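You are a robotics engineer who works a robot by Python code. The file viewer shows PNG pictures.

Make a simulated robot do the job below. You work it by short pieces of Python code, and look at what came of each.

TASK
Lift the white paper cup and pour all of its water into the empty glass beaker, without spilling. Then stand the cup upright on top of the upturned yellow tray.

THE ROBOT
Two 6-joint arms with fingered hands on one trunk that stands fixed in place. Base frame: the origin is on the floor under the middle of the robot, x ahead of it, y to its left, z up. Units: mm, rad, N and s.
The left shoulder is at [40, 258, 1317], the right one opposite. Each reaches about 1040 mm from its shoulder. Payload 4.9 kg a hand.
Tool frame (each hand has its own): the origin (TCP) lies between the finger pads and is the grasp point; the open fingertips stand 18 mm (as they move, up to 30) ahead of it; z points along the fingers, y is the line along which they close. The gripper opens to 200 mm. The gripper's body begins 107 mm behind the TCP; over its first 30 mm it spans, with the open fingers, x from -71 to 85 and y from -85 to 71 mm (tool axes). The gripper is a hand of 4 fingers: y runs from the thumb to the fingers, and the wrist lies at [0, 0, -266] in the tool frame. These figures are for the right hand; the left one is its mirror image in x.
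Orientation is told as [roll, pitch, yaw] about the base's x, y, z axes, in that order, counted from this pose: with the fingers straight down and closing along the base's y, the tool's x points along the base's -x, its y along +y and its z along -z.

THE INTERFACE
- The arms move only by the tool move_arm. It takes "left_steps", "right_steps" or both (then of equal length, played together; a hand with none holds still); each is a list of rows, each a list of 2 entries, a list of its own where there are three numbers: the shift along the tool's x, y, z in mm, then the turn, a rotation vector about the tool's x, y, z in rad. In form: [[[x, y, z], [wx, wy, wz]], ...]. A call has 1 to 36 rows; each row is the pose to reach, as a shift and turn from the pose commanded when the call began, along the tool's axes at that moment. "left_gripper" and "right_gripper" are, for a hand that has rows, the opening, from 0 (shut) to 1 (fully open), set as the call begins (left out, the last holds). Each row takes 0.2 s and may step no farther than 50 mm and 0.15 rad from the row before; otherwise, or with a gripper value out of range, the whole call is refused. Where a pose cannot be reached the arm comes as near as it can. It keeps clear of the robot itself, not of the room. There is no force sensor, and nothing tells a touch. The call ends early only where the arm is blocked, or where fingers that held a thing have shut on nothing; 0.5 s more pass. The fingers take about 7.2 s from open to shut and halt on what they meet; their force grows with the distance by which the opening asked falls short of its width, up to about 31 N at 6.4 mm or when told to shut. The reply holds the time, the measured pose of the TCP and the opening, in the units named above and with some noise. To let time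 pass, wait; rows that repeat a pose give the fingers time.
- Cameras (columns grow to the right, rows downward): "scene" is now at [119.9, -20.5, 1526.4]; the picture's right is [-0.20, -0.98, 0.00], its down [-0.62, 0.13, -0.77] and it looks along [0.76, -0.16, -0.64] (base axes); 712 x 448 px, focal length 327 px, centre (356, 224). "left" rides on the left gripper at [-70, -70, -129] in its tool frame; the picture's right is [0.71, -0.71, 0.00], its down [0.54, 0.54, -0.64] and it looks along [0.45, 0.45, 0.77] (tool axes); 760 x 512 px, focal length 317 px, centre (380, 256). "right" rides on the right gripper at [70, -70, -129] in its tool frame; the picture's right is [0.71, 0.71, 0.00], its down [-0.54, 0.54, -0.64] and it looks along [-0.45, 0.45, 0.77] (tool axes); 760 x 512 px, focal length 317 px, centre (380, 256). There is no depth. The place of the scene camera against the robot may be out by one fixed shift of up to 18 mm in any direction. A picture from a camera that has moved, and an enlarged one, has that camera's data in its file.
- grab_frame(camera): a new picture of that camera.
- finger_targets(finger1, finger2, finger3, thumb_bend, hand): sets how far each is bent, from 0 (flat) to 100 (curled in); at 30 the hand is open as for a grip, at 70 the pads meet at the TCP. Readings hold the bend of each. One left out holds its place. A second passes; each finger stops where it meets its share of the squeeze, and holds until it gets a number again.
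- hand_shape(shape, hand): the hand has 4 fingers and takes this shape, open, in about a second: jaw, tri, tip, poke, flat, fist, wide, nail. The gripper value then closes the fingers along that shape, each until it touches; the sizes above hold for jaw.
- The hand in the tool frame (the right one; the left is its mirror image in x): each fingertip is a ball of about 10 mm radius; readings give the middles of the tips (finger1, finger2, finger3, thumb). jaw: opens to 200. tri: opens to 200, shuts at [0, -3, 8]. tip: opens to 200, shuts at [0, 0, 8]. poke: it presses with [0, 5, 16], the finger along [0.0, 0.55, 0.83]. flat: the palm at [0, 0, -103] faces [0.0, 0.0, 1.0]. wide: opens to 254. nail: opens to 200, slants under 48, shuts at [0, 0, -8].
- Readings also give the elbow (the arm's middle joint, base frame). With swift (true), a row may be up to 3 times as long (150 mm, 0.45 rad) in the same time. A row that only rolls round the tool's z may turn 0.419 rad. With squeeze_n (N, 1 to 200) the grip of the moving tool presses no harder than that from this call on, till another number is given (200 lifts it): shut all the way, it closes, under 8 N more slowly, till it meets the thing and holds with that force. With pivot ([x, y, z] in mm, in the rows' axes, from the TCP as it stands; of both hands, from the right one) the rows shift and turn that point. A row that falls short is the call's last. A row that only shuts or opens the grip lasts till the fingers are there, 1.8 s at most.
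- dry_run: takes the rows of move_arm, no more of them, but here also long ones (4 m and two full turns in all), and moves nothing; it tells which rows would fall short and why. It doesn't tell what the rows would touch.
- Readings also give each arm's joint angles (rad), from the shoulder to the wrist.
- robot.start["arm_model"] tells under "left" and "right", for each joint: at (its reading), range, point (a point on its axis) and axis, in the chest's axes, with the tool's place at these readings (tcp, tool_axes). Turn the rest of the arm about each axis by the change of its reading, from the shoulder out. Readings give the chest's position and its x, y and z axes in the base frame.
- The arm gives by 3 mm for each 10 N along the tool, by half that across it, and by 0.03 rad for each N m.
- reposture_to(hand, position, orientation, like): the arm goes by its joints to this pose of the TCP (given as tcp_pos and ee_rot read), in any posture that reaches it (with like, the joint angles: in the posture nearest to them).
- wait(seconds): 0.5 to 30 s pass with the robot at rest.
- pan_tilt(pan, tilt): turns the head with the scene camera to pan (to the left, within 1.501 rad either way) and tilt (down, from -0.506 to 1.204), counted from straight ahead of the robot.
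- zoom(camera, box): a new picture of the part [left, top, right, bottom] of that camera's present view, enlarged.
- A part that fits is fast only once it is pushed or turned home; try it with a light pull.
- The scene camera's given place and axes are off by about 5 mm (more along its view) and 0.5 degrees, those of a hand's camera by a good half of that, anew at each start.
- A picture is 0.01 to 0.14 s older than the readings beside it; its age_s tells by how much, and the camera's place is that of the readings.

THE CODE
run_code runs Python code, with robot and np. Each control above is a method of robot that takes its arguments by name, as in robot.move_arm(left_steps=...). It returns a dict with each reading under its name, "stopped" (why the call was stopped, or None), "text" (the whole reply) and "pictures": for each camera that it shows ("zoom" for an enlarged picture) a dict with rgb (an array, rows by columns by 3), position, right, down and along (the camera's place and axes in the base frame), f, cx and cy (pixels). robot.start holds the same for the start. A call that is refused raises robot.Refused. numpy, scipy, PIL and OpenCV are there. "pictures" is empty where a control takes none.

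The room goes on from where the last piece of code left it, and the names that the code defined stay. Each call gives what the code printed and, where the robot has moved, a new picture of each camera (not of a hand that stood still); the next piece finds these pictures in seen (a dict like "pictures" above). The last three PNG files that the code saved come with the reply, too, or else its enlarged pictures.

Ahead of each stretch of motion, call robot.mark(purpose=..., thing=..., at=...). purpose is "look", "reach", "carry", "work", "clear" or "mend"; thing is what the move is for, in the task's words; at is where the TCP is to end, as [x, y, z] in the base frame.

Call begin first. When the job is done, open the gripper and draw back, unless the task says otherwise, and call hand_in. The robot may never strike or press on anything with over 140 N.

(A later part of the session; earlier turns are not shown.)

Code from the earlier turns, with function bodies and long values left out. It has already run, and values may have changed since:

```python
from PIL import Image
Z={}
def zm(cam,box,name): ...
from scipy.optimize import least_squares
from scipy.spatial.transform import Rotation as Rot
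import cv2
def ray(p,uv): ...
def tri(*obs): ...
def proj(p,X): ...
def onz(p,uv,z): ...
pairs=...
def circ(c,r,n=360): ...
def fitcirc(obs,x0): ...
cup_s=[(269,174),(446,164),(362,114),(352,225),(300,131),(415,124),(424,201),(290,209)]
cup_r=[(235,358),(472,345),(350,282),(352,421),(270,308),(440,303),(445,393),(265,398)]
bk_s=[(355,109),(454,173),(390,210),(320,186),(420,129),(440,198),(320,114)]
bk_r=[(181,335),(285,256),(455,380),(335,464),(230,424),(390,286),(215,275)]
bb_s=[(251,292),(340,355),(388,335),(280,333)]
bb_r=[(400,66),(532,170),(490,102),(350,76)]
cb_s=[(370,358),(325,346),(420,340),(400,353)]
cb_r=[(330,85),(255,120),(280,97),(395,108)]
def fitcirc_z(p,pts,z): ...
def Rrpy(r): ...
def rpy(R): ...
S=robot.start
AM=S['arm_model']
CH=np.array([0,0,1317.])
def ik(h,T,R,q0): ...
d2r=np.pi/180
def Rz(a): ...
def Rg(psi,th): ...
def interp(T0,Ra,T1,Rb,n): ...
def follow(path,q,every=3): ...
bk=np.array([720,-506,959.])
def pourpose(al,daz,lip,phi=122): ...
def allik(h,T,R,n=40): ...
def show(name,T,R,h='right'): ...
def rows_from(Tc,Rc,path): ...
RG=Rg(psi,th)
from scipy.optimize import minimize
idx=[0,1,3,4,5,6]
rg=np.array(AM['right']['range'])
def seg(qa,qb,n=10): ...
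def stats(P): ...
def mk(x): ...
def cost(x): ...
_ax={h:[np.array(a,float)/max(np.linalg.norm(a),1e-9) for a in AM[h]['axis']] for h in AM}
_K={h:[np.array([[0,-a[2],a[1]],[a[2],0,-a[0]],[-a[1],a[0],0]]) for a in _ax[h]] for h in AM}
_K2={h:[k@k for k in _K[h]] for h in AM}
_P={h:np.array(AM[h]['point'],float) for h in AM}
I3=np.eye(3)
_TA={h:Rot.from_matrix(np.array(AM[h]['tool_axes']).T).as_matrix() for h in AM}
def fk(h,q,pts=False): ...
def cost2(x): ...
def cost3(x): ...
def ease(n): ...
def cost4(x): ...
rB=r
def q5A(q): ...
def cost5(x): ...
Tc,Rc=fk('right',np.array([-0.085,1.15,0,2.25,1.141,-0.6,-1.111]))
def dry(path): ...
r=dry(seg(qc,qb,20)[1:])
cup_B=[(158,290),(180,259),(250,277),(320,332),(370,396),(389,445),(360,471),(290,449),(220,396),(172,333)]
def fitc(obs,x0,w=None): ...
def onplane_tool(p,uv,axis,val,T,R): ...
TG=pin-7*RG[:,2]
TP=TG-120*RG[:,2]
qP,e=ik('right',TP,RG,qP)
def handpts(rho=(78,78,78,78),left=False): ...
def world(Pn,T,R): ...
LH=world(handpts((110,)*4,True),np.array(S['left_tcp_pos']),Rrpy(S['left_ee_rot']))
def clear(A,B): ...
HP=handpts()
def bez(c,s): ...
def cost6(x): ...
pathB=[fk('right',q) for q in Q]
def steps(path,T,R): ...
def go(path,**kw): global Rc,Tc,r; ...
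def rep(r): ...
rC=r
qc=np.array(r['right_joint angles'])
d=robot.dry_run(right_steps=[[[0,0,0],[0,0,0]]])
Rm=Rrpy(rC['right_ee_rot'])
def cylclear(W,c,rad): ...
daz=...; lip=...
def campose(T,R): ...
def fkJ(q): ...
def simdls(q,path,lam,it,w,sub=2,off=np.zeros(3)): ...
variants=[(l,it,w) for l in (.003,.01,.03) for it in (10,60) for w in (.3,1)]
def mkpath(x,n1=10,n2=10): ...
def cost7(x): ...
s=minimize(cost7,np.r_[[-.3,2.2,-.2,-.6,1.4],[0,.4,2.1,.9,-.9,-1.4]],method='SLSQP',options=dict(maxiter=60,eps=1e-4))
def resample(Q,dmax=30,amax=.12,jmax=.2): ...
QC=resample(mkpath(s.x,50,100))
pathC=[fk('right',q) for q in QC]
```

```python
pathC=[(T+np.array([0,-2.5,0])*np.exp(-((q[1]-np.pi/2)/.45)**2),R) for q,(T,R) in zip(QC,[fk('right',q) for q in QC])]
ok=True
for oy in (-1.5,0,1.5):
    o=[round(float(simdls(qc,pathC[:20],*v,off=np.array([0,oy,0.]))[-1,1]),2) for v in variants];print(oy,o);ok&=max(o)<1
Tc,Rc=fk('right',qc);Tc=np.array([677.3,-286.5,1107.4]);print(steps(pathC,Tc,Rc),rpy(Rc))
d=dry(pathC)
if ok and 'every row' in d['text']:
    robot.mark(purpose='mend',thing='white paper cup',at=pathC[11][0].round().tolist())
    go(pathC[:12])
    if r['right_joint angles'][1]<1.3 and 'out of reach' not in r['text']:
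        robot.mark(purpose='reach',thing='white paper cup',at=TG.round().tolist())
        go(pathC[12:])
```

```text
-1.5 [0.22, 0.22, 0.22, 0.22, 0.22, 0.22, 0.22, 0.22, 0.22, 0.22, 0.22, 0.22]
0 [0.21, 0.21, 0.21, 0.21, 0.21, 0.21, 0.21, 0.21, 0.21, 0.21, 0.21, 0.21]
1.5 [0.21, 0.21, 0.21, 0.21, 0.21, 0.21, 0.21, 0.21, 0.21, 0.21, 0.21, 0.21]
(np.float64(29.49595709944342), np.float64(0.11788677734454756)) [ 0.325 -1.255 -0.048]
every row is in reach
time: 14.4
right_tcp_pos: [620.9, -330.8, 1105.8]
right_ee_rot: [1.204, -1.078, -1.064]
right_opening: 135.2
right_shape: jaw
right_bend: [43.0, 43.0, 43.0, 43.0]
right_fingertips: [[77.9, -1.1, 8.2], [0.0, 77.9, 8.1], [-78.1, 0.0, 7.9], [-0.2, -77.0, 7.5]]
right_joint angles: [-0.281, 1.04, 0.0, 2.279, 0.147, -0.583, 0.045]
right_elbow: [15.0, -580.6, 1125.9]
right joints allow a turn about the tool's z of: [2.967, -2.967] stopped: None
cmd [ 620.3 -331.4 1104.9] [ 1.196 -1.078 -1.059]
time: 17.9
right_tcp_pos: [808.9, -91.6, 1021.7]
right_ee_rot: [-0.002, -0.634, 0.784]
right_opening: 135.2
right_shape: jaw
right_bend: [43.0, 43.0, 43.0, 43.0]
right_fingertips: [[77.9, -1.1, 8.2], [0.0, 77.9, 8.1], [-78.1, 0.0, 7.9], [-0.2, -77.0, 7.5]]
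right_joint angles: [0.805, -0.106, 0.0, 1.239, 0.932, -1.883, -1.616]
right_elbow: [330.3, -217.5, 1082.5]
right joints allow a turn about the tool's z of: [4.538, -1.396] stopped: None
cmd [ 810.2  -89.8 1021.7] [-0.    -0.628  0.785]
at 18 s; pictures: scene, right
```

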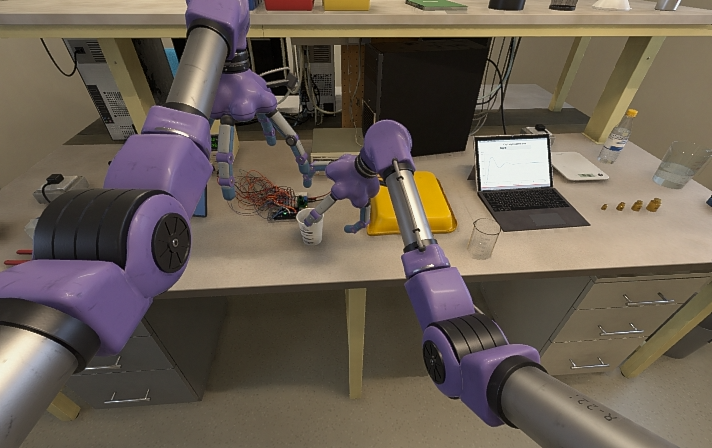

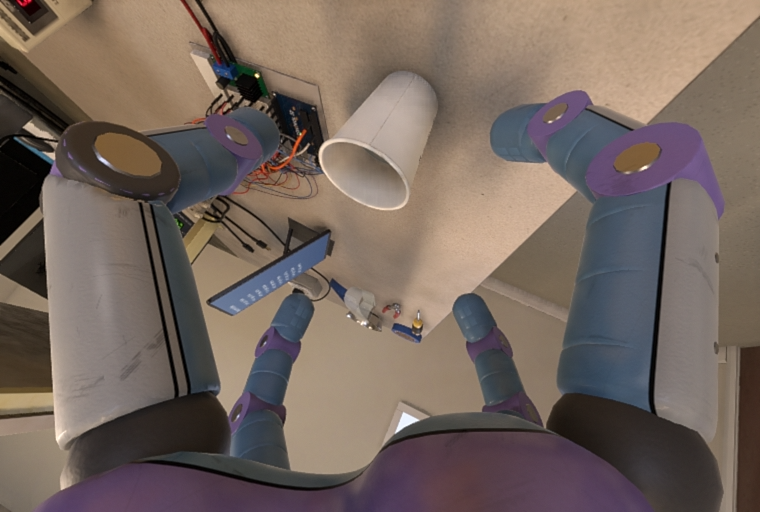

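```python
rD=r;picD=dict(seen)
zm('right',[300,60,460,220],'rD_cup')
zm('right',[180,30,340,170],'rD_led')
zm('scene',[270,110,440,260],'sD')
d=robot.dry_run(right_steps=[[[0,0,0],[0,0,0]]]);print(d['text']);print((np.array(rD['right_fingertips'])@Rc.T+Tc).round(1))
```

```text
rD_cup (512, 760, 3) {'position': array([ 765.5, -233. , 1084.9]), 'right': array([-0.902,  0.099, -0.42 ]), 'down': array([-0.343,  0.424,  0.838]), 'along': array([ 0.261,  0.9  , -0.349]), 'f': 1015.5, 'cx': 380.0, 'cy': 627.2, 'age_s': 0.029}
rD_led (512, 760, 3) {'position': array([ 765.5, -233. , 1084.9]), 'right': array([-0.902,  0.099, -0.42 ]), 'down': array([-0.343,  0.424,  0.838]), 'along': array([ 0.261,  0.9  , -0.349]), 'f': 1160.5, 'cx': 818.9, 'cy': 826.5, 'age_s': 0.029}
sD (448, 712, 3) {'position': array([ 120. ,  -20.6, 1526.4]), 'right': array([-0.202, -0.98 , -0.   ]), 'down': array([-0.623,  0.128, -0.772]), 'along': array([ 0.756, -0.155, -0.636]), 'f': 976.2, 'cx': 359.0, 'cy': 340.5, 'age_s': 0.04}
every row is in reach
right fingertips at the last pose, as now bent (base frame): [[769.0, -131.0, 970.0], [759.0, -32.0, 1016.0], [858.0, -42.0, 1062.0], [868.0, -141.0, 1016.0]]
[[ 769.8 -131.7  969.3]
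 [ 758.5  -31.3 1015.2]
 [ 858.2  -41.8 1061.3]
 [ 867.9 -141.  1015.8]]
at 18 s; pictures: scene, rD_cup.png, rD_led.png, sD.png
```

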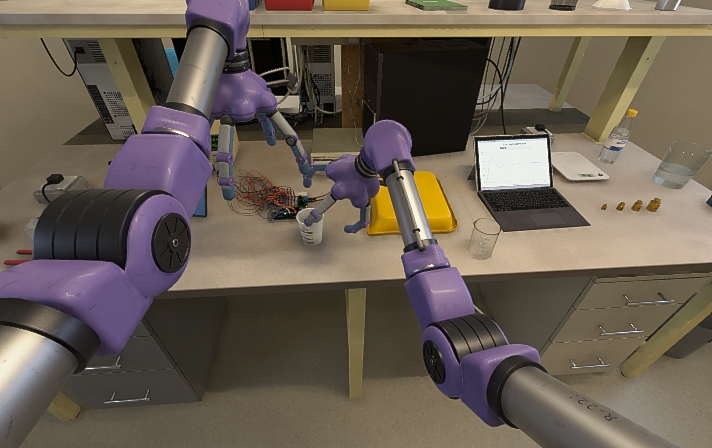

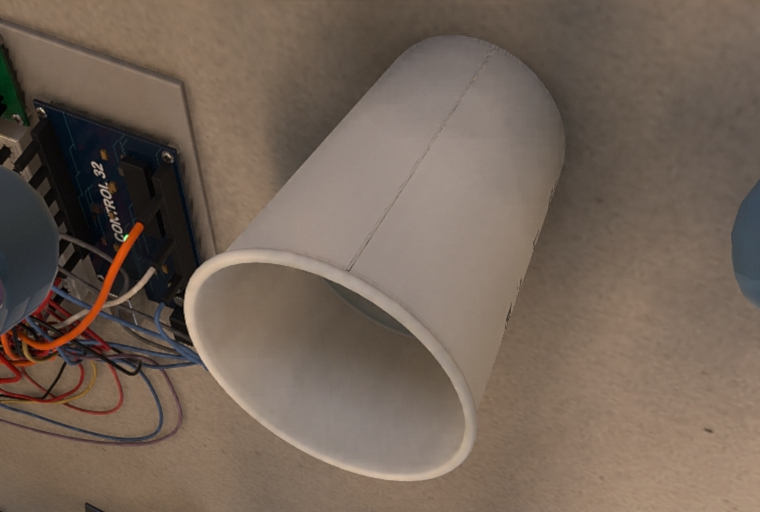

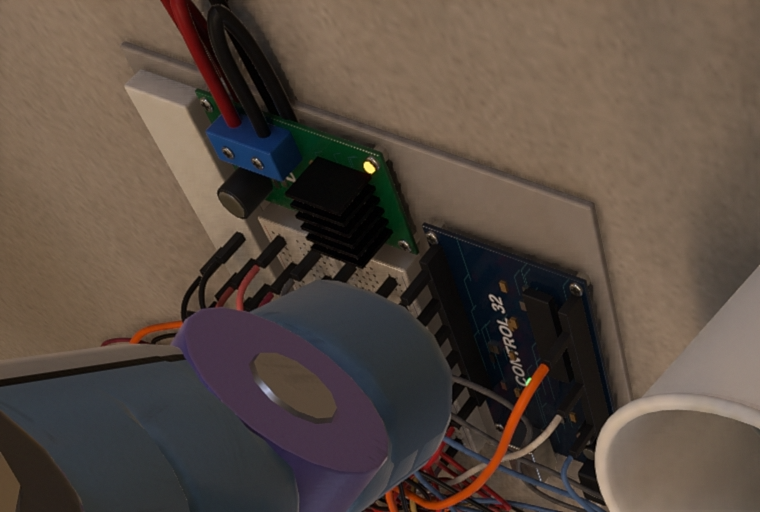

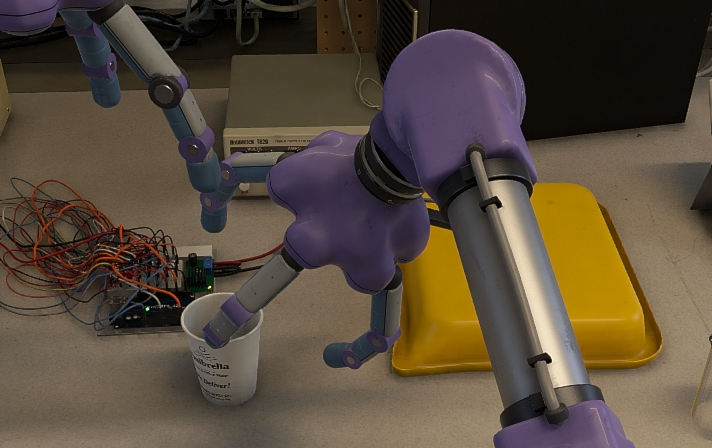

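```python
cup_D=[(184,305),(200,266),(262,249),(348,271),(420,320),(465,378),(477,425),(460,466),(410,481),(330,462),(260,425),(205,367)]
cb_D=[(425,40),(455,35),(494,45),(530,71),(555,105),(565,145)]
cb_B=[(593,97),(583,55),(560,17)]
PTS={'led':[('s_cup',(331,104)),('r_cup',(135.5,393)),('rB_cup',(90,3)),('rD_led',(369.5,167))],
'grn':[('s_cup',(197,150)),('rB_cup',(235,186)),('rD_led',(529,382))],
'corner':[('r_cup',(219,285)),('rD_led',(593,201))],
'spot':[('r_cup',(687,66)),('rD_cup',(709,430))],
'spot2':[('s_all',(385,280)),('r_tray',(542,57))]}
for n,a,ua,b,ub in pairs[1:]: PTS[n]=[(a,ua),(b,ub)]
TABLEPTS=['spot','spot2','stain']
CIRC={'crim':[('s_cup',cup_s),('r_cup',cup_r),('rB_cup',cup_B),('rD_cup',cup_D)],
'cbase':[('s_cup',cb_s),('r_cup',cb_r),('rD_cup',cb_D),('rB_cup',cb_B)],
'brim':[('s_beak',bk_s),('r_beak',bk_r)],'bbase':[('s_beak',bb_s),('r_beak',bb_r)]}
def adj(p,e):
    A=np.array([p['right'],p['down'],p['along']]).T;A2=A@Rot.from_rotvec(e[3:]/1000).as_matrix()
    return dict(p,position=p['position']+A@e[:3],right=A2[:,0],down=A2[:,1],along=A2[:,2])
views=['r','rB','rD'];names=list(PTS)
Rm=Rrpy(rD['right_ee_rot']);tipsD=np.array(rD['right_fingertips'])@Rm.T+rD['right_tcp_pos']
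tipsL=np.array(S['left_fingertips'])@Rrpy(S['left_ee_rot']).T+S['left_tcp_pos']
tipsB=np.array(rB['right_fingertips'])@Rrpy(rB['right_ee_rot']).T+rB['right_tcp_pos']
KN=[('sD',(334,355),tipsD[0]),('sD',(213,222),tipsD[2]),('s_lh',(384,143),tipsL[0]),('s_lh',(194,381),tipsL[2]),('s_lh',(533,267),tipsL[3]),('s_hand',(231,96),tipsB[2]),('s_hand',(243,337),tipsB[0]),('s_hand',(317,187),tipsB[3])]
def cams(x):
    out={}
    for n,p in Z.items():
        if n[0]=='s': out[n]=adj(p,x[:6])
        elif n.split('_')[0] in views:
            k=views.index(n.split('_')[0]);out[n]=adj(p,x[6:12]+x[12+6*k:18+6*k])
    return out
nv=12+6*len(views)
def resid(x):
    C=cams(x);g=x[nv:nv+11];X=x[nv+11:].reshape(-1,3)
    res=list(x[:6]/[8,8,10,7,7,7])+list(x[6:12]/[2.5,2.5,3.5,4,4,4])+list(x[12:nv]/np.tile([.8,.8,.8,2,2,2],len(views)))
    for n,P in zip(names,X):
        for v,uv in PTS[n]: res+=list((proj(C[v],P)[0]-uv)/1.5)
        if n in TABLEPTS: res.append((P[2]-g[4])/.3)
    for v,uv,P in KN: res+=list((proj(C[v],P)[0]-uv)/3)
    cs={'crim':([g[0],g[1],g[2]],g[3]),'cbase':([g[0],g[1],g[4]],g[5]),'brim':([g[6],g[7],g[8]],g[9]),'bbase':([g[6],g[7],g[4]+2],g[10])}
    for n,(c,rad) in cs.items():
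        for v,pts in CIRC[n]:
            p=C[v];E=proj(p,circ(c,rad,721))[:-1];Tn=np.roll(E,-1,0)-np.roll(E,1,0);N=np.c_[Tn[:,1],-Tn[:,0]];N/=np.linalg.norm(N,axis=1)[:,None]
            if ((E-E.mean(0))*N).sum()<0:N=-N
            tube={'crim':1.5,'brim':1}.get(n,0)*p['f']/((np.array(c)-p['position'])@p['along'])
            for uv in pts:
                k=np.argmin(((E-uv)**2).sum(1));res.append(((uv-E[k])@N[k]-tube)/2.5)
    return np.array(res)
x0=np.r_[np.zeros(nv),[862,-38,956,38,863,28,720,-506,957,35,33],np.ravel([tri(*[(Z[v],uv) for v,uv in PTS[n]])[0] for n in names])]
sb=least_squares(resid,x0,loss='soft_l1');xb=sb.x
sd=np.sqrt(np.diag(np.linalg.inv(sb.jac.T@sb.jac)))
print('scene',xb[:6],'hand',xb[6:12]);print(xb[12:nv].reshape(-1,6));print(xb[nv:nv+11]);print(sd[nv:nv+11]);print(np.sqrt((sb.fun**2).mean()),np.abs(sb.fun).max())
for n,P in zip(names,xb[nv+11:].reshape(-1,3)):print(n,P)
```

```text
scene [-6.277 -0.904 -0.318 -0.246  5.852 -5.208] hand [-0.975 -2.724 -0.673  2.411 -0.908 -1.171]
[[-0.158 -0.37  -0.097  0.328 -1.537 -0.833]
 [ 0.19   0.21   0.111 -0.016  0.539  0.171]
 [-0.125 -0.056 -0.048  0.21   0.491  0.322]]
[ 864.538  -39.515  950.661   37.608  859.731   26.767  719.595 -510.918  955.861   34.47    32.974]
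[2.036 1.323 1.67  0.272 1.91  0.592 2.262 2.263 2.062 0.344 0.857]
0.4537003089621541 1.5823468943998762
led [1027.985  -34.836  868.597]
grn [1003.156   36.36   867.248]
corner [961.441 -32.112 859.007]
spot [779.82   57.135 859.744]
spot2 [ 755.416 -328.423  859.746]
lTL [ 851.963 -332.16   893.444]
lTR [ 842.686 -378.751  894.233]
lBL [ 846.245 -331.583  869.042]
lBR [ 836.632 -379.981  869.588]
sp1 [1100.324 -303.341  905.452]
sp2 [1072.849 -306.309  907.347]
sp3 [ 901.369 -392.904  907.549]
stain [1170.668 -238.415  859.697]
spout [ 738.732 -477.973  958.014]
at 18 s; pictures: none, as the robot has not moved
```

```python
eS=xb[:6].copy();eH=xb[6:12].copy()
cup=np.array([864.5,-39.5,860.]);bk=np.array([719.6,-511,956.]);CHT=91
pin=cup+[0,0,55];TG=pin-7*RG[:,2]+[0.7,1.0,0]
robot.mark(purpose='reach',thing='white paper cup',at=TG.round().tolist())
r=robot.finger_targets(hand='right',finger1=51,finger2=50,finger3=45,thumb_bend=50);rep(r)
ft=np.array(r['right_fingertips'])
if abs(ft[0,0]-57.5)<5 and abs(ft[1,1]-60)<5 and np.abs(ft[:,2]-8).max()<4:
    go([(Tc+(TG-Tc)*u,RG) for u in ease(9)],squeeze_n=8)
    zm('scene',[270,160,390,265],'sE')
```

```text
time: 18.9
right_tcp_pos: [808.9, -91.6, 1021.7]
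right_ee_rot: [-0.002, -0.634, 0.784]
right_opening: 67.8
right_shape: fingers
right_bend: [51.0, 50.0, 45.0, 50.0]
right_fingertips: [[58.4, -0.3, 7.7], [-0.4, 60.3, 7.5], [-72.8, 0.0, 7.6], [-0.2, -59.8, 7.3]]
right_joint angles: [0.805, -0.106, 0.0, 1.239, 0.932, -1.883, -1.616]
right_elbow: [330.3, -217.5, 1082.5] stopped: None
time: 21.1
right_tcp_pos: [863.2, -42.0, 922.0]
right_ee_rot: [0.001, -0.631, 0.786]
right_opening: 67.7
right_shape: fingers
right_bend: [51.0, 50.0, 45.0, 50.0]
right_fingertips: [[58.4, -0.3, 7.7], [-0.4, 60.3, 7.5], [-72.8, 0.0, 7.6], [-0.2, -59.8, 7.3]]
right_joint angles: [0.935, -0.154, 0.0, 0.742, 0.721, -1.412, -1.895]
right_elbow: [355.9, -198.6, 1124.1]
right joints allow a turn about the tool's z of: [4.887, -1.047] stopped: None
cmd [862.3 -41.4 920.7] [ 0.    -0.628  0.785]
sE (448, 712, 3) {'position': array([ 120. ,  -20.4, 1526.4]), 'right': array([-0.202, -0.98 ,  0.   ]), 'down': array([-0.623,  0.128, -0.772]), 'along': array([ 0.756, -0.155, -0.636]), 'f': 1394.6, 'cx': 466.9, 'cy': 273.1, 'age_s': 0.012}
at 21 s; pictures: scene, right, sE.png
```

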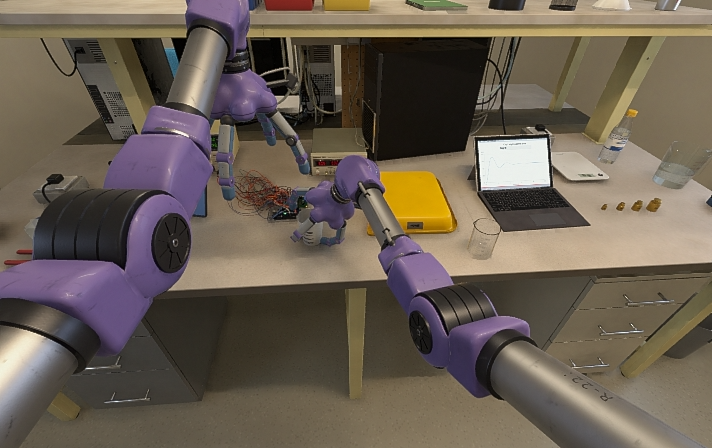

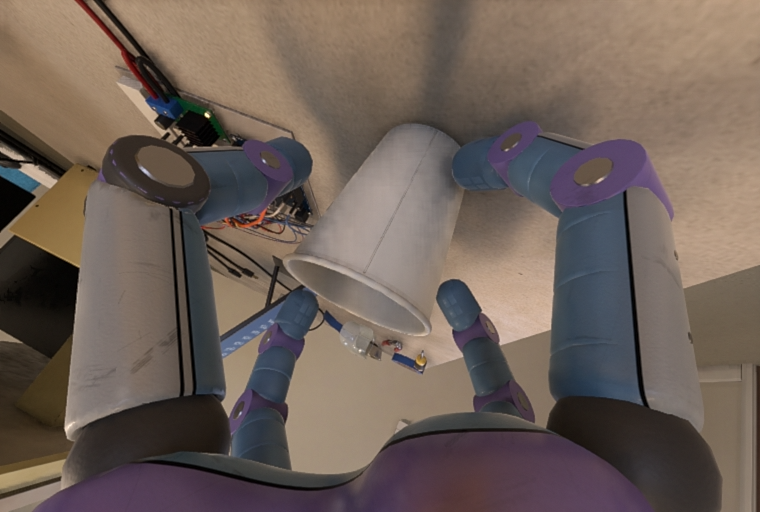

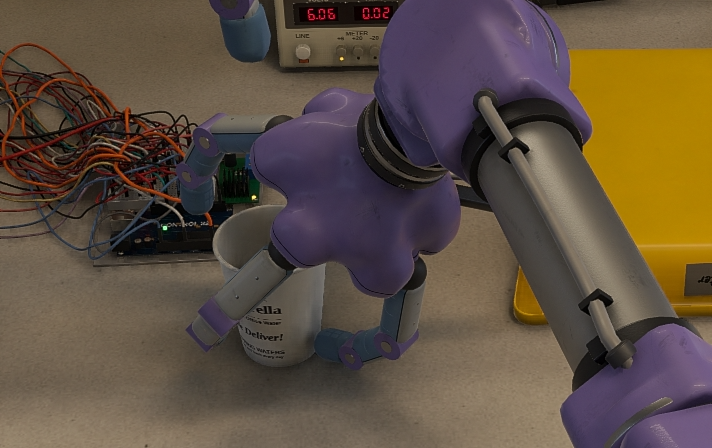

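```python
rE=r;picE=dict(seen)
def meas(r): return np.array(r['right_tcp_pos']),Rrpy(r['right_ee_rot'])
def overlay(p,name,curves=(),balls=(),e=None):
    im=np.ascontiguousarray(p['rgb']).copy();c=adj(p,e) if e is not None else p
    for C,col in curves:
        cv2.polylines(im,[np.round(proj(c,C)*8).astype(np.int32)],False,col,1,cv2.LINE_AA,3)
    for X,rad in balls:
        uv=proj(c,X)[0];cv2.circle(im,(int(uv[0]),int(uv[1])),int(rad*c['f']/((X-c['position'])@c['along'])),(255,255,0),1)
    Image.fromarray(im).save(name+'.png')
p=zm('right',[230,100,530,350],'rE_cup')
Tm,Rm=meas(rE);tips=np.array(rE['right_fingertips'])@Rm.T+Tm
cv=[(circ(cup+[0,0,CHT],37.6),(255,0,0)),(circ(cup,26.8),(255,0,0))]
overlay(p,'rE_cup',cv,[(t,10) for t in tips],eH)
overlay(Z['sE'],'sE',cv,[(t,10) for t in tips],eS)
print((tips-cup)@Rz(45*d2r))
```

```text
rE_cup (512, 760, 3) {'position': array([ 818.2, -184.1,  984.7]), 'right': array([-0.904,  0.095, -0.417]), 'down': array([-0.342,  0.423,  0.839]), 'along': array([ 0.256,  0.901, -0.35 ]), 'f': 649.9, 'cx': 380.0, 'cy': 319.5, 'age_s': 0.035}
[[-45.298  -1.166  21.329]
 [  1.989  59.462  56.229]
 [ 60.578  -0.803  98.812]
 [  1.852 -60.638  56.175]]
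at 21 s; pictures: rE_cup.png, sE.png
```

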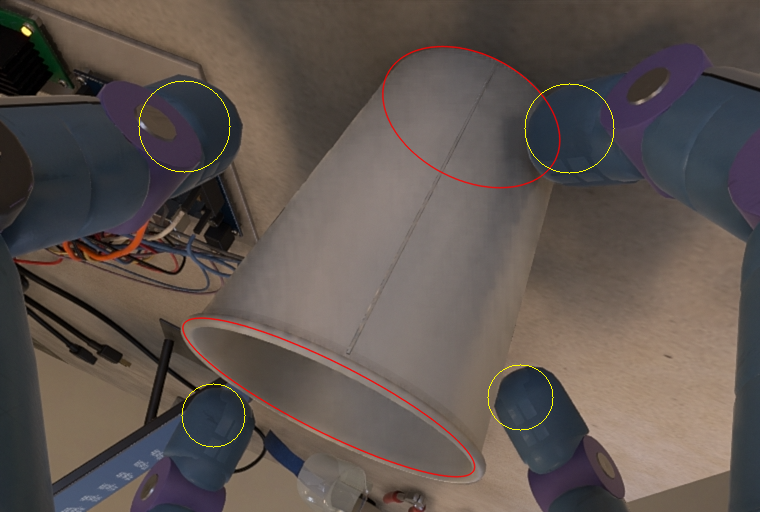

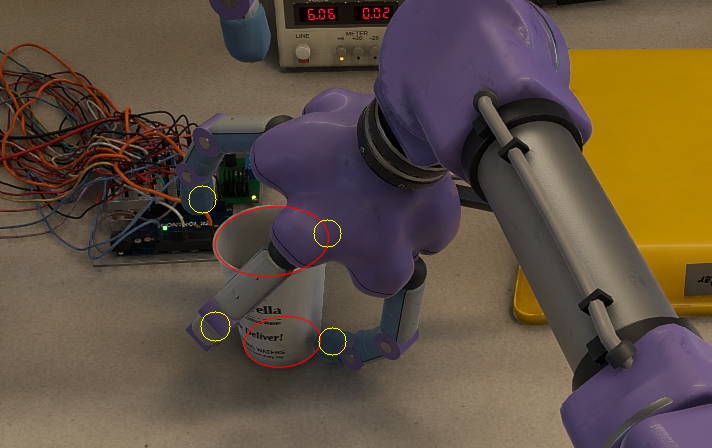

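```python
r=robot.finger_targets(hand='right',finger2=61,thumb_bend=61,finger1=52.5,finger3=47.5);rep(r)
rF=r
p=zm('right',[230,100,530,350],'rF_cup')
Tm,Rm=meas(r);tips=np.array(r['right_fingertips'])@Rm.T+Tm
overlay(p,'rF_cup',cv,[(t,10) for t in tips],eH);print((tips-cup)@Rz(45*d2r))
print(robot.grab_frame(camera='right')['text'])
```

```text
time: 22.3
right_tcp_pos: [862.9, -42.0, 922.1]
right_ee_rot: [0.001, -0.631, 0.785]
right_opening: 55.8
right_shape: fingers
right_bend: [52.0, 52.0, 47.0, 57.0]
right_fingertips: [[54.2, 0.3, 8.4], [0.6, 53.9, 9.5], [-66.7, 0.4, 8.5], [0.4, -44.7, 9.8]]
right_joint angles: [0.934, -0.154, 0.0, 0.745, 0.719, -1.414, -1.894]
right_elbow: [355.7, -199.3, 1125.2] stopped: None
rF_cup (512, 760, 3) {'position': array([ 817.7, -184.1,  984.6]), 'right': array([-0.904,  0.096, -0.418]), 'down': array([-0.342,  0.423,  0.839]), 'along': array([ 0.257,  0.901, -0.35 ]), 'f': 649.9, 'cx': 380.0, 'cy': 319.5, 'age_s': 0.014}
[[-41.707  -0.313  23.342]
 [  2.211  53.271  54.119]
 [ 55.971  -0.251  94.587]
 [  2.568 -45.329  53.915]]
taken
at 22 s; pictures: scene, right, rF_cup.png
```

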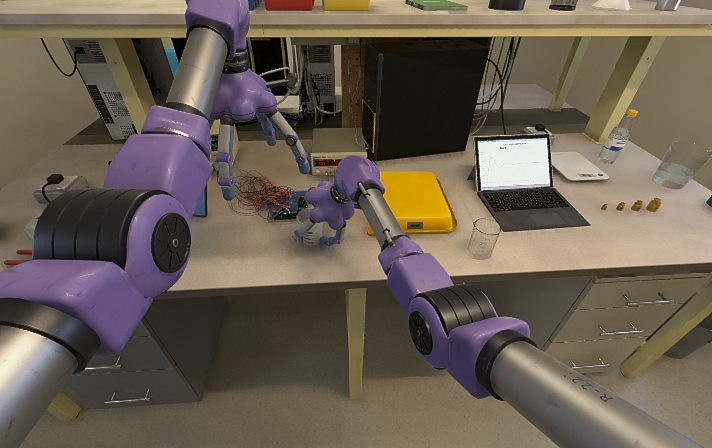

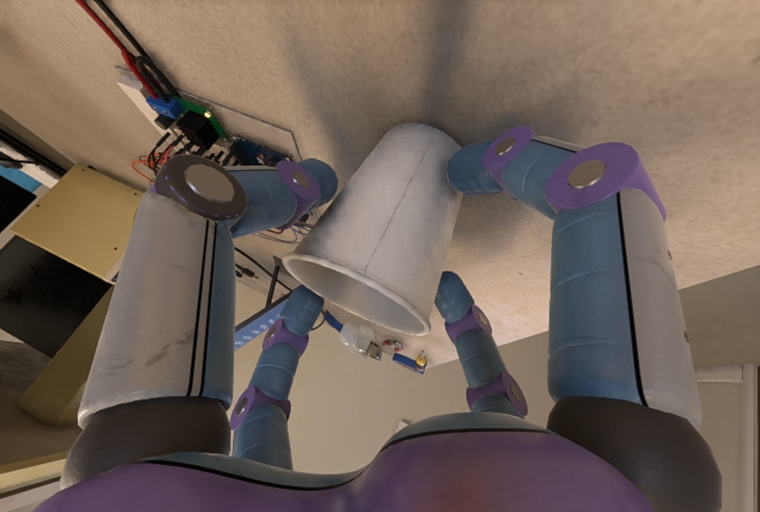

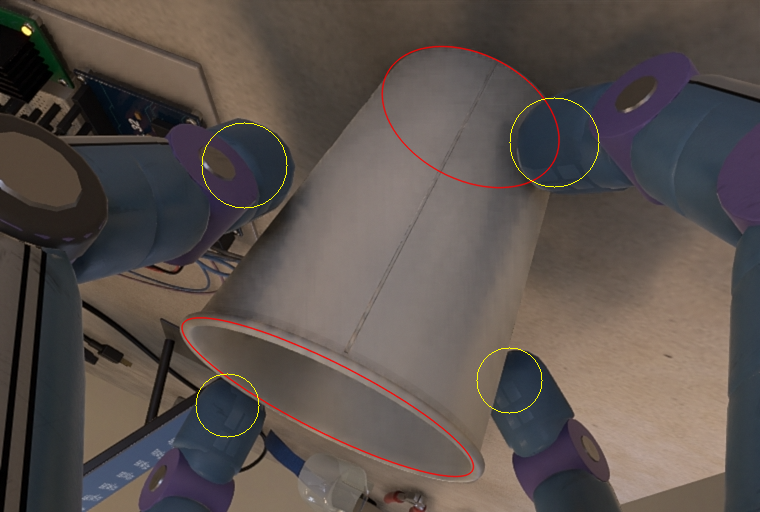

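```python
r=robot.wait(seconds=1.0);rep(r)
def chk(name):
    p=zm('right',[230,100,530,350],name)
    Tm,Rm=meas(r);tips=np.array(r['right_fingertips'])@Rm.T+Tm
    overlay(p,name,cv,[(t,10) for t in tips],eH);print((tips-cup)@Rz(45*d2r))
chk('rF_cup')
```

```text
time: 23.3
right_tcp_pos: [863.0, -42.1, 922.1]
right_ee_rot: [0.001, -0.631, 0.785]
right_opening: 47.7
right_shape: fingers
right_bend: [52.0, 54.0, 47.0, 61.0]
right_fingertips: [[54.2, 0.3, 8.4], [1.1, 48.6, 10.5], [-66.7, 0.4, 8.5], [0.6, -30.2, 6.9]]
right_joint angles: [0.934, -0.154, 0.0, 0.745, 0.719, -1.414, -1.894]
right_elbow: [355.7, -199.3, 1125.2] stopped: None
rF_cup (512, 760, 3) {'position': array([ 817.7, -184.1,  984.7]), 'right': array([-0.904,  0.096, -0.417]), 'down': array([-0.342,  0.423,  0.839]), 'along': array([ 0.257,  0.901, -0.35 ]), 'f': 649.9, 'cx': 380.0, 'cy': 319.5, 'age_s': 0.044}
[[-41.707  -0.454  23.342]
 [  2.398  47.831  53.012]
 [ 55.971  -0.393  94.587]
 [  0.693 -30.972  56.15 ]]
at 23 s; pictures: scene, right, rF_cup.png
```

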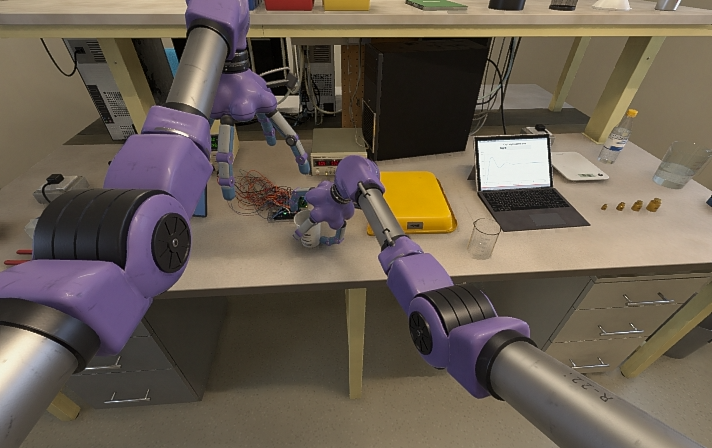

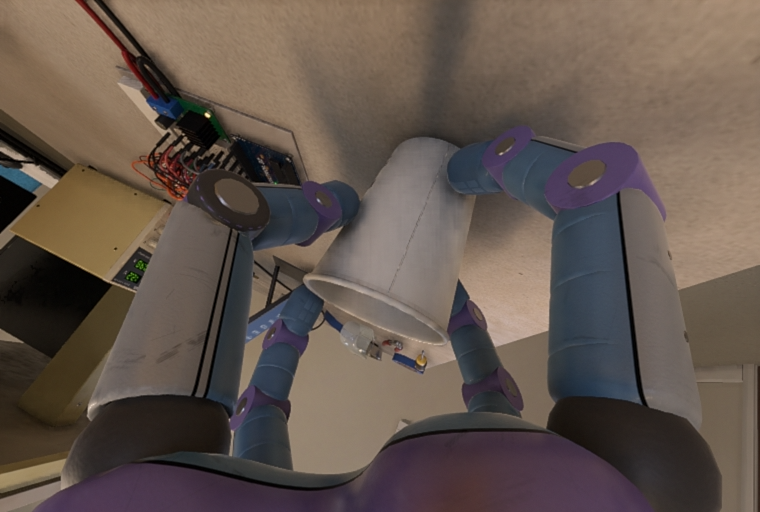

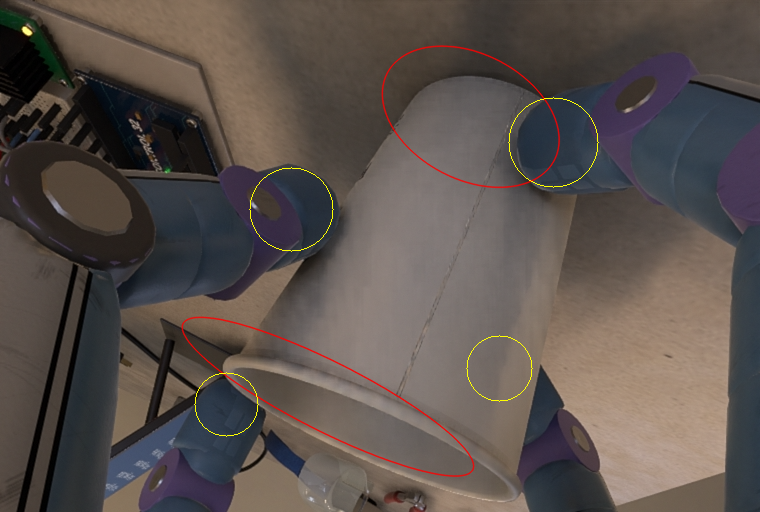

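```python
rG=r
p=zm('right',[280,120,500,360],'rG_cup')
p=zm('scene',[275,185,365,260],'sG')
```

```text
rG_cup (512, 760, 3) {'position': array([ 817.7, -184.1,  984.7]), 'right': array([-0.904,  0.096, -0.417]), 'down': array([-0.342,  0.423,  0.839]), 'along': array([ 0.257,  0.901, -0.35 ]), 'f': 677.0, 'cx': 358.7, 'cy': 290.1, 'age_s': 0.044}
sG (448, 712, 3) {'position': array([ 119.9,  -20.6, 1526.4]), 'right': array([-0.202, -0.98 ,  0.   ]), 'down': array([-0.623,  0.128, -0.772]), 'along': array([ 0.756, -0.155, -0.636]), 'f': 1952.4, 'cx': 571.0, 'cy': 233.0, 'age_s': 0.022}
at 23 s; pictures: rG_cup.png, sG.png
```

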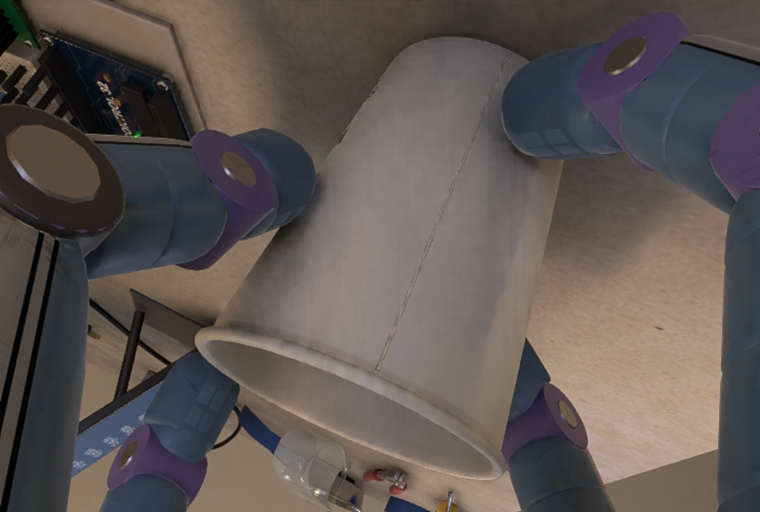

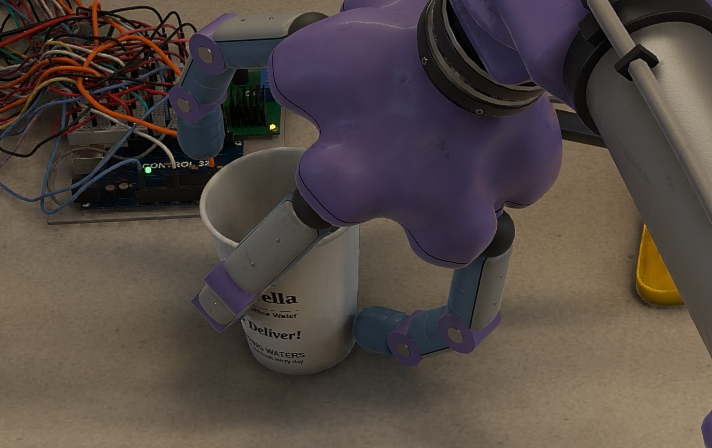

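```python
def cupcurves(c,Rk,n=361):
    return circ([0,0,CHT],37.6,n)@Rk.T+c, circ([0,0,0],26.8,n)@Rk.T+c
def sdist(E,uv):
    return -cv2.pointPolygonTest(E.astype(np.float32).reshape(-1,1,2),(float(uv[0]),float(uv[1])),True)
def fitcup(obs,c0,Rk0):
    # obs: (cam, rim outer pts, body silhouette pts)
    def un(x): return c0+x[:3],Rk0@Rot.from_rotvec([x[3]/100,x[4]/100,0]).as_matrix()
    def f(x):
        c,Rk=un(x-100);rim,base=cupcurves(c,Rk);top=circ([0,0,CHT],36.6)@Rk.T+c;res=[]
        for p,rp,sp in obs:
            E=proj(p,rim);zz=(rim-p['position'])@p['along']
            for uv in rp:
                k=np.argmin(((E-uv)**2).sum(1));res.append(sdist(E,uv)-1.5*p['f']/zz[k])
            Hh=cv2.convexHull(proj(p,np.r_[top,base]).astype(np.float32))
            for uv in sp: res.append(sdist(Hh,uv))
        return np.r_[res,(x-100)*.05]
    s=least_squares(f,np.full(5,100.),diff_step=1e-3);c,Rk=un(s.x-100)
    print('res',s.fun[:-5].round(1));return c,Rk
cG,RkG=fitcup([(adj(Z['rG_cup'],eH),[(195,338),(215,326),(300,341),(378,373),(450,413),(506,463),(488,479),(400,461),(300,420),(235,381)],[(412,44),(450,36),(500,46),(525,60),(383,78),(330,158),(255,265),(560,175),(540,270),(513,385)]),
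 (adj(Z['sG'],eS),[(199,203),(215,172),(250,152),(290,147),(215,236)],[(290,375),(320,370),(345,356),(260,366),(358,270),(358,240),(243,330)])],cup,np.eye(3))
print(cG,(cG-cup)@Rz(45*d2r),RkG[:,2]@Rz(45*d2r))
Tm,Rm=meas(rG);tips=np.array(rG['right_fingertips'])@Rm.T+Tm;L=(tips-cG)@RkG@Rz(45*d2r);print(L,np.hypot(L[:,0],L[:,1])-(26.8+9.8*L[:,2]/91))
cv=[(C,(255,0,0)) for C in cupcurves(cG,RkG)]
overlay(Z['rG_cup'],'rG_cup',cv,[(t,10) for t in tips],eH);overlay(Z['sG'],'sG',cv,[(t,10) for t in tips],eS)
```

```text
res [-2.3 -2.   1.4  0.8 -0.9 -1.  -2.7 -0.4  0.8 -1.2  0.6  1.1  1.  -0.2 -1.8 -2.9 -1.  -0.6  0.3 -1.2 -0.3  1.8  2.2  0.5 -3.3 -1.5 -2.4 -0.7 -0.3  1.1 -0.
 -1.2]
[856.43  -33.359 860.895] [-1.364 10.049  0.895] [-0.004  0.036  0.999]
[[-40.256 -11.318  22.206]
 [  3.968  35.855  53.446]
 [ 57.7   -13.85   93.024]
 [  2.269 -43.01   53.713]] [12.625  3.518 22.521 10.486]
at 23 s; pictures: rG_cup.png, sG.png
```

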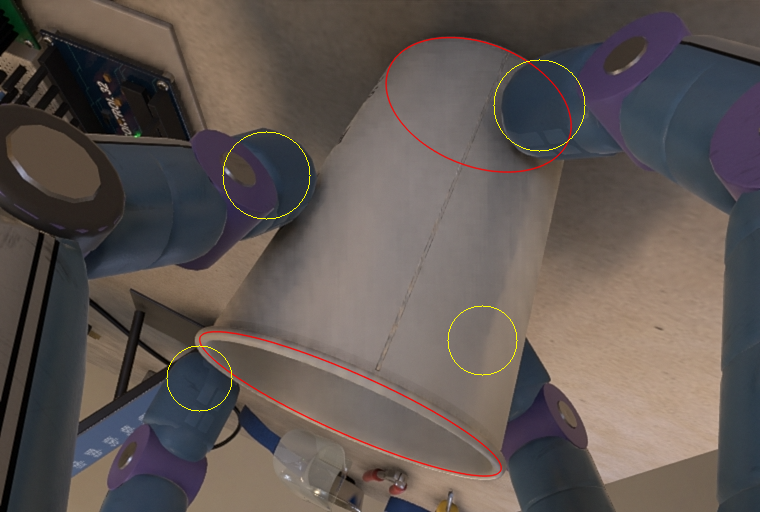

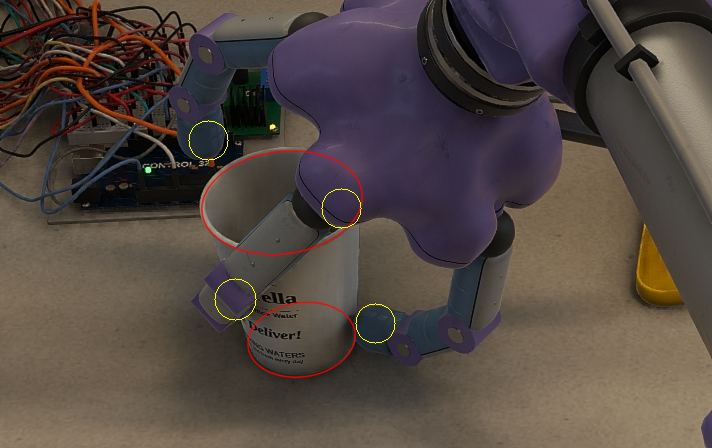

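```python
r=robot.finger_targets(hand='right',finger1=54.5,finger3=52.5);rep(r)
import time;time.sleep(1.0)
g=robot.grab_frame(camera='right');print(g.keys())
p=zm('right',[280,120,500,360],'rH_cup');p=zm('scene',[275,185,365,260],'sH')
overlay(Z['rH_cup'],'rH_cup',cv,[],eH);overlay(Z['sH'],'sH',cv,[],eS)
```

```text
time: 24.3
right_tcp_pos: [862.9, -42.1, 922.0]
right_ee_rot: [0.001, -0.631, 0.785]
right_opening: 46.6
right_shape: fingers
right_bend: [54.0, 55.0, 50.0, 61.0]
right_fingertips: [[51.3, -0.2, 8.2], [0.4, 45.4, 10.4], [-60.0, 0.4, 8.1], [0.3, -34.9, 10.7]]
right_joint angles: [0.934, -0.154, 0.0, 0.745, 0.719, -1.414, -1.894]
right_elbow: [355.7, -199.3, 1125.2] stopped: None
dict_keys(['stopped', 'text', 'taken', 'pictures'])
rH_cup (512, 760, 3) {'position': array([ 817.7, -184.1,  984.7]), 'right': array([-0.904,  0.096, -0.417]), 'down': array([-0.342,  0.424,  0.839]), 'along': array([ 0.258,  0.901, -0.35 ]), 'f': 677.0, 'cx': 358.7, 'cy': 290.1, 'age_s': 0.04}
sH (448, 712, 3) {'position': array([ 119.9,  -20.5, 1526.4]), 'right': array([-0.202, -0.98 ,  0.   ]), 'down': array([-0.623,  0.128, -0.772]), 'along': array([ 0.756, -0.155, -0.636]), 'f': 1952.4, 'cx': 571.0, 'cy': 233.0, 'age_s': 0.018}
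at 24 s; pictures: scene, rH_cup.png, sH.png
```

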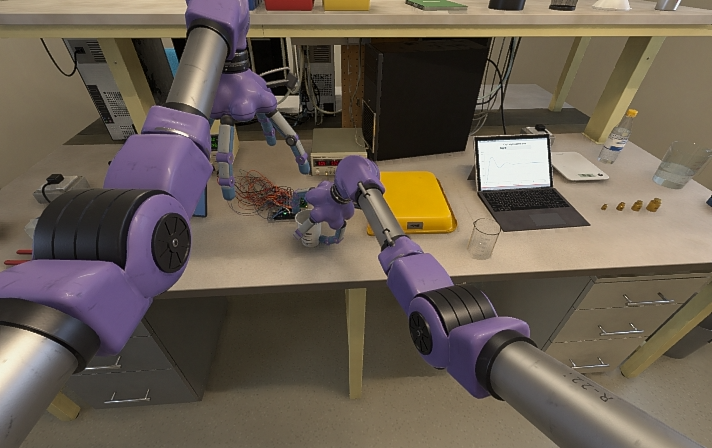

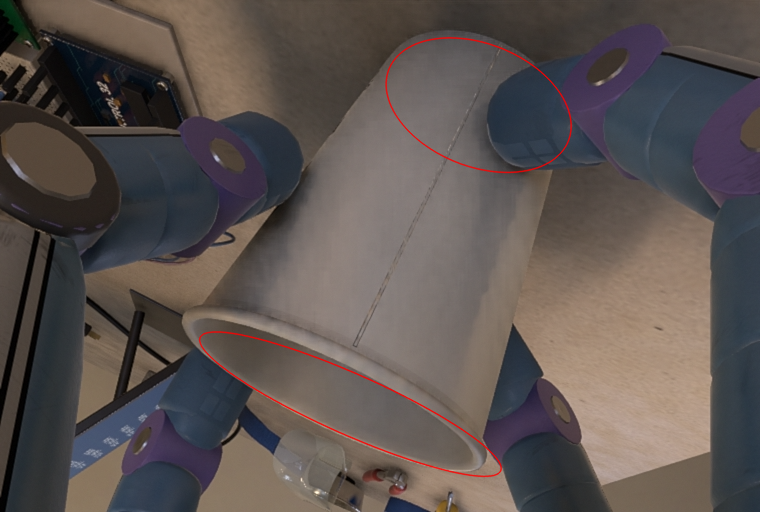

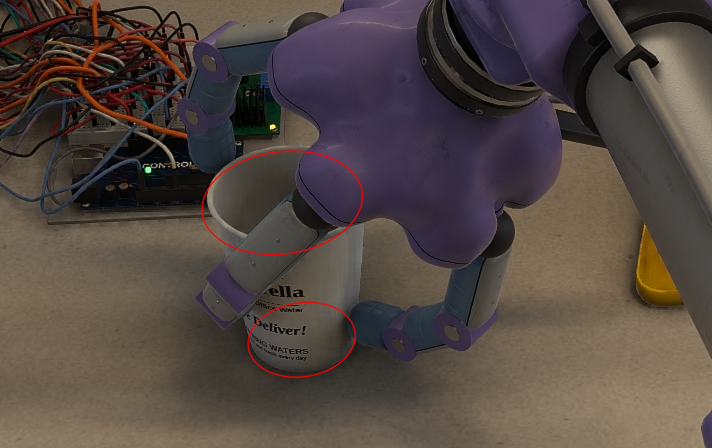

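```python
TL=TG+[-15,-30,70]
path=[(TG+np.array([-15*u*u,-30*u*u,70*u]),RG) for u in [0.003,0.015,.04,.09,.18,.31,.47,.64,.8,.93,1]]
HG=handpts((50,45,57,35));print([round(clear(world(HG,T,R),LH)) for T,R in path])
robot.mark(purpose='carry',thing='white paper cup',at=TL.round().tolist())
go(path);rI=r
p=zm('right',[280,120,500,360],'rI_cup');p=zm('scene',[280,165,390,255],'sI')
```

```text
[57, 57, 56, 55, 54, 53, 54, 58, 64, 62, 60]
time: 26.8
right_tcp_pos: [847.6, -71.8, 990.4]
right_ee_rot: [-0.001, -0.633, 0.785]
right_opening: 46.3
right_shape: fingers
right_bend: [54.0, 55.0, 50.0, 61.0]
right_fingertips: [[48.9, 0.8, 8.7], [0.4, 45.4, 10.4], [-60.0, 0.4, 8.1], [0.3, -34.9, 10.7]]
right_joint angles: [0.894, -0.122, 0.0, 0.997, 0.831, -1.679, -1.744]
right_elbow: [350.0, -210.9, 1107.8]
right joints allow a turn about the tool's z of: [4.712, -1.222] stopped: None
cmd [847.3 -71.4 990.7] [ 0.    -0.628  0.785]
rI_cup (512, 760, 3) {'position': array([ 802. , -213.9, 1053.7]), 'right': array([-0.903,  0.098, -0.419]), 'down': array([-0.343,  0.423,  0.839]), 'along': array([ 0.259,  0.901, -0.348]), 'f': 677.0, 'cx': 358.7, 'cy': 290.1, 'age_s': 0.032}
sI (448, 712, 3) {'position': array([ 119.9,  -20.6, 1526.4]), 'right': array([-0.202, -0.98 , -0.   ]), 'down': array([-0.623,  0.128, -0.772]), 'along': array([ 0.756, -0.155, -0.636]), 'f': 1627.0, 'cx': 460.5, 'cy': 293.7, 'age_s': 0.043}
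at 27 s; pictures: scene, right, rI_cup.png, sI.png
```

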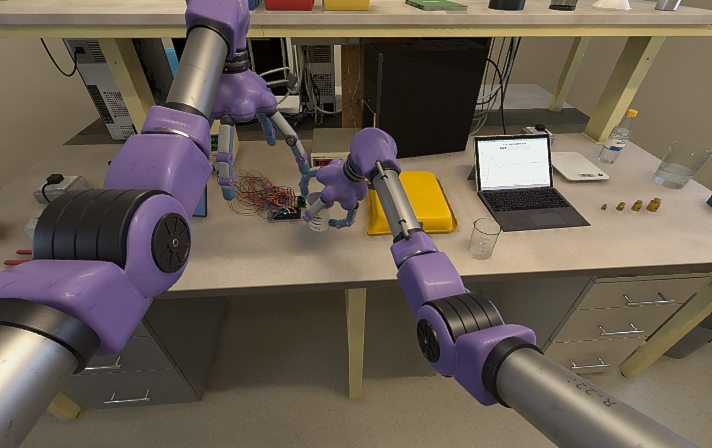

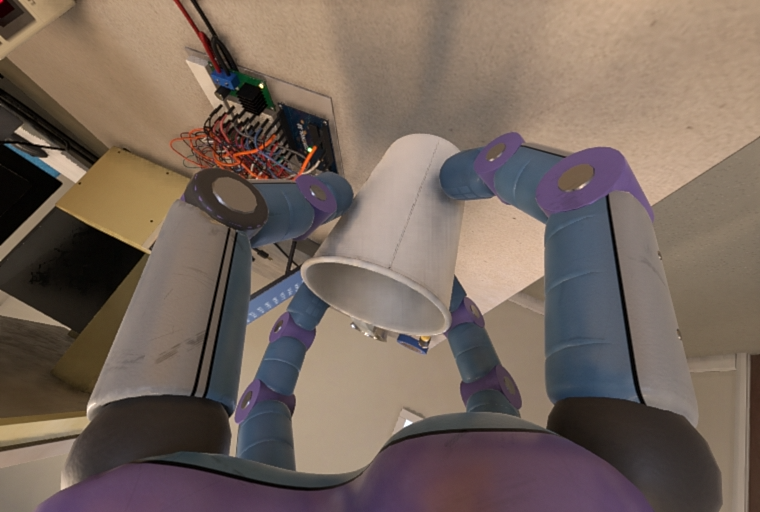

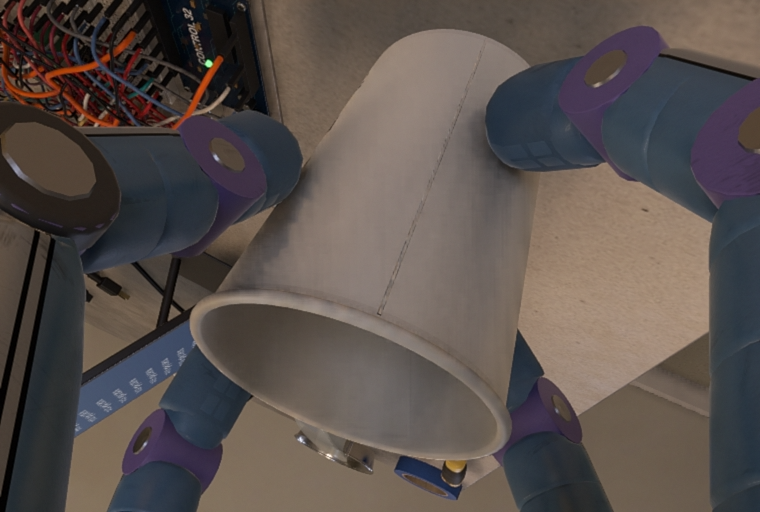

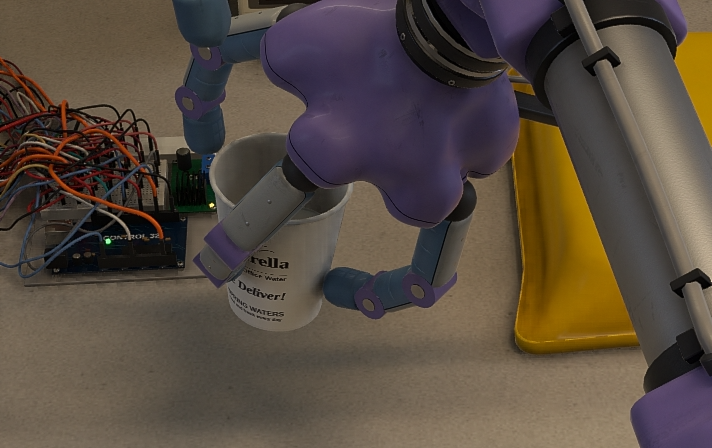

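```python
cI,RkI=fitcup([(adj(Z['rI_cup'],eH),[(190,325),(205,298),(255,289),(320,298),(380,317),(450,355),(500,403),(511,433),(495,454),(460,460),(380,448),(300,422),(230,380)],[(400,40),(440,29),(485,37),(520,58),(375,67),(330,128),(240,258),(539,180),(527,270),(513,370)]),
 (adj(Z['sI'],eS),[(210,178),(222,151),(250,135),(275,131),(353,183),(335,211),(305,222)],[(275,331),(300,327),(320,312),(245,324),(231,305),(337,245),(345,212)])],cup+TL-TG,np.eye(3))
def report(c,Rk,r):
    Tm,Rm=meas(r);tips=np.array(r['right_fingertips'])@Rm.T+Tm
    ct=Rm.T@(c-Tm);at=Rm.T@Rk[:,2];print('base',c,'axis',Rk[:,2],'in tool',ct,at,'angle',np.degrees(np.arctan2(-at[0],-at[2])))
    L=(tips-c)@Rk;rr=np.hypot(L[:,0],L[:,1]);print('h',L[:,2],'wall',rr-(26.8+9.8*L[:,2]/91),'rim',np.hypot(rr-37.6,L[:,2]-91)-1.5,'az',np.degrees(np.arctan2(L[:,1],L[:,0])))
    return ct,at,tips
ctI,atI,tips=report(cI,RkI,rI)
cv=[(C,(255,0,0)) for C in cupcurves(cI,RkI)]
overlay(Z['rI_cup'],'rI_cup',cv,[(t,10) for t in tips],eH);overlay(Z['sI'],'sI',cv,[(t,10) for t in tips],eS)
p=zm('scene',[293,180,323,210],'sI2')
```

```text
res [-3.5 -4.  -1.7  0.8  2.4  1.  -2.7 -3.6 -3.8 -3.8 -2.7  1.3  0.7 -2.6 -1.1 -0.6 -0.8 -3.9 -1.8 -2.2 -2.4 -0.7  0.6 -5.  -2.2  0.6  1.8  1.6 -1.2 -3.8 -2.9
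 -1.5  1.7 -2.3 -3.9  3.3  4. ]
base [847.381 -59.533 927.468] axis [-0.087 -0.085  0.993] in tool [30.362  8.888 55.768] [-0.489  0.001 -0.872] angle 29.258068056400216
h [31.998 54.249 85.745 53.982] wall [ 9.761  4.048 20.157 11.412] rim [57.551 35.263 17.819 36.072] az [-123.361  128.737   36.196  -39.581]
sI2 (448, 712, 3) {'position': array([ 119.9,  -20.6, 1526.4]), 'right': array([-0.202, -0.98 , -0.   ]), 'down': array([-0.623,  0.128, -0.772]), 'along': array([ 0.756, -0.155, -0.636]), 'f': 4881.0, 'cx': 1072.8, 'cy': 657.1, 'age_s': 0.043}
at 27 s; pictures: rI_cup.png, sI.png, sI2.png
```

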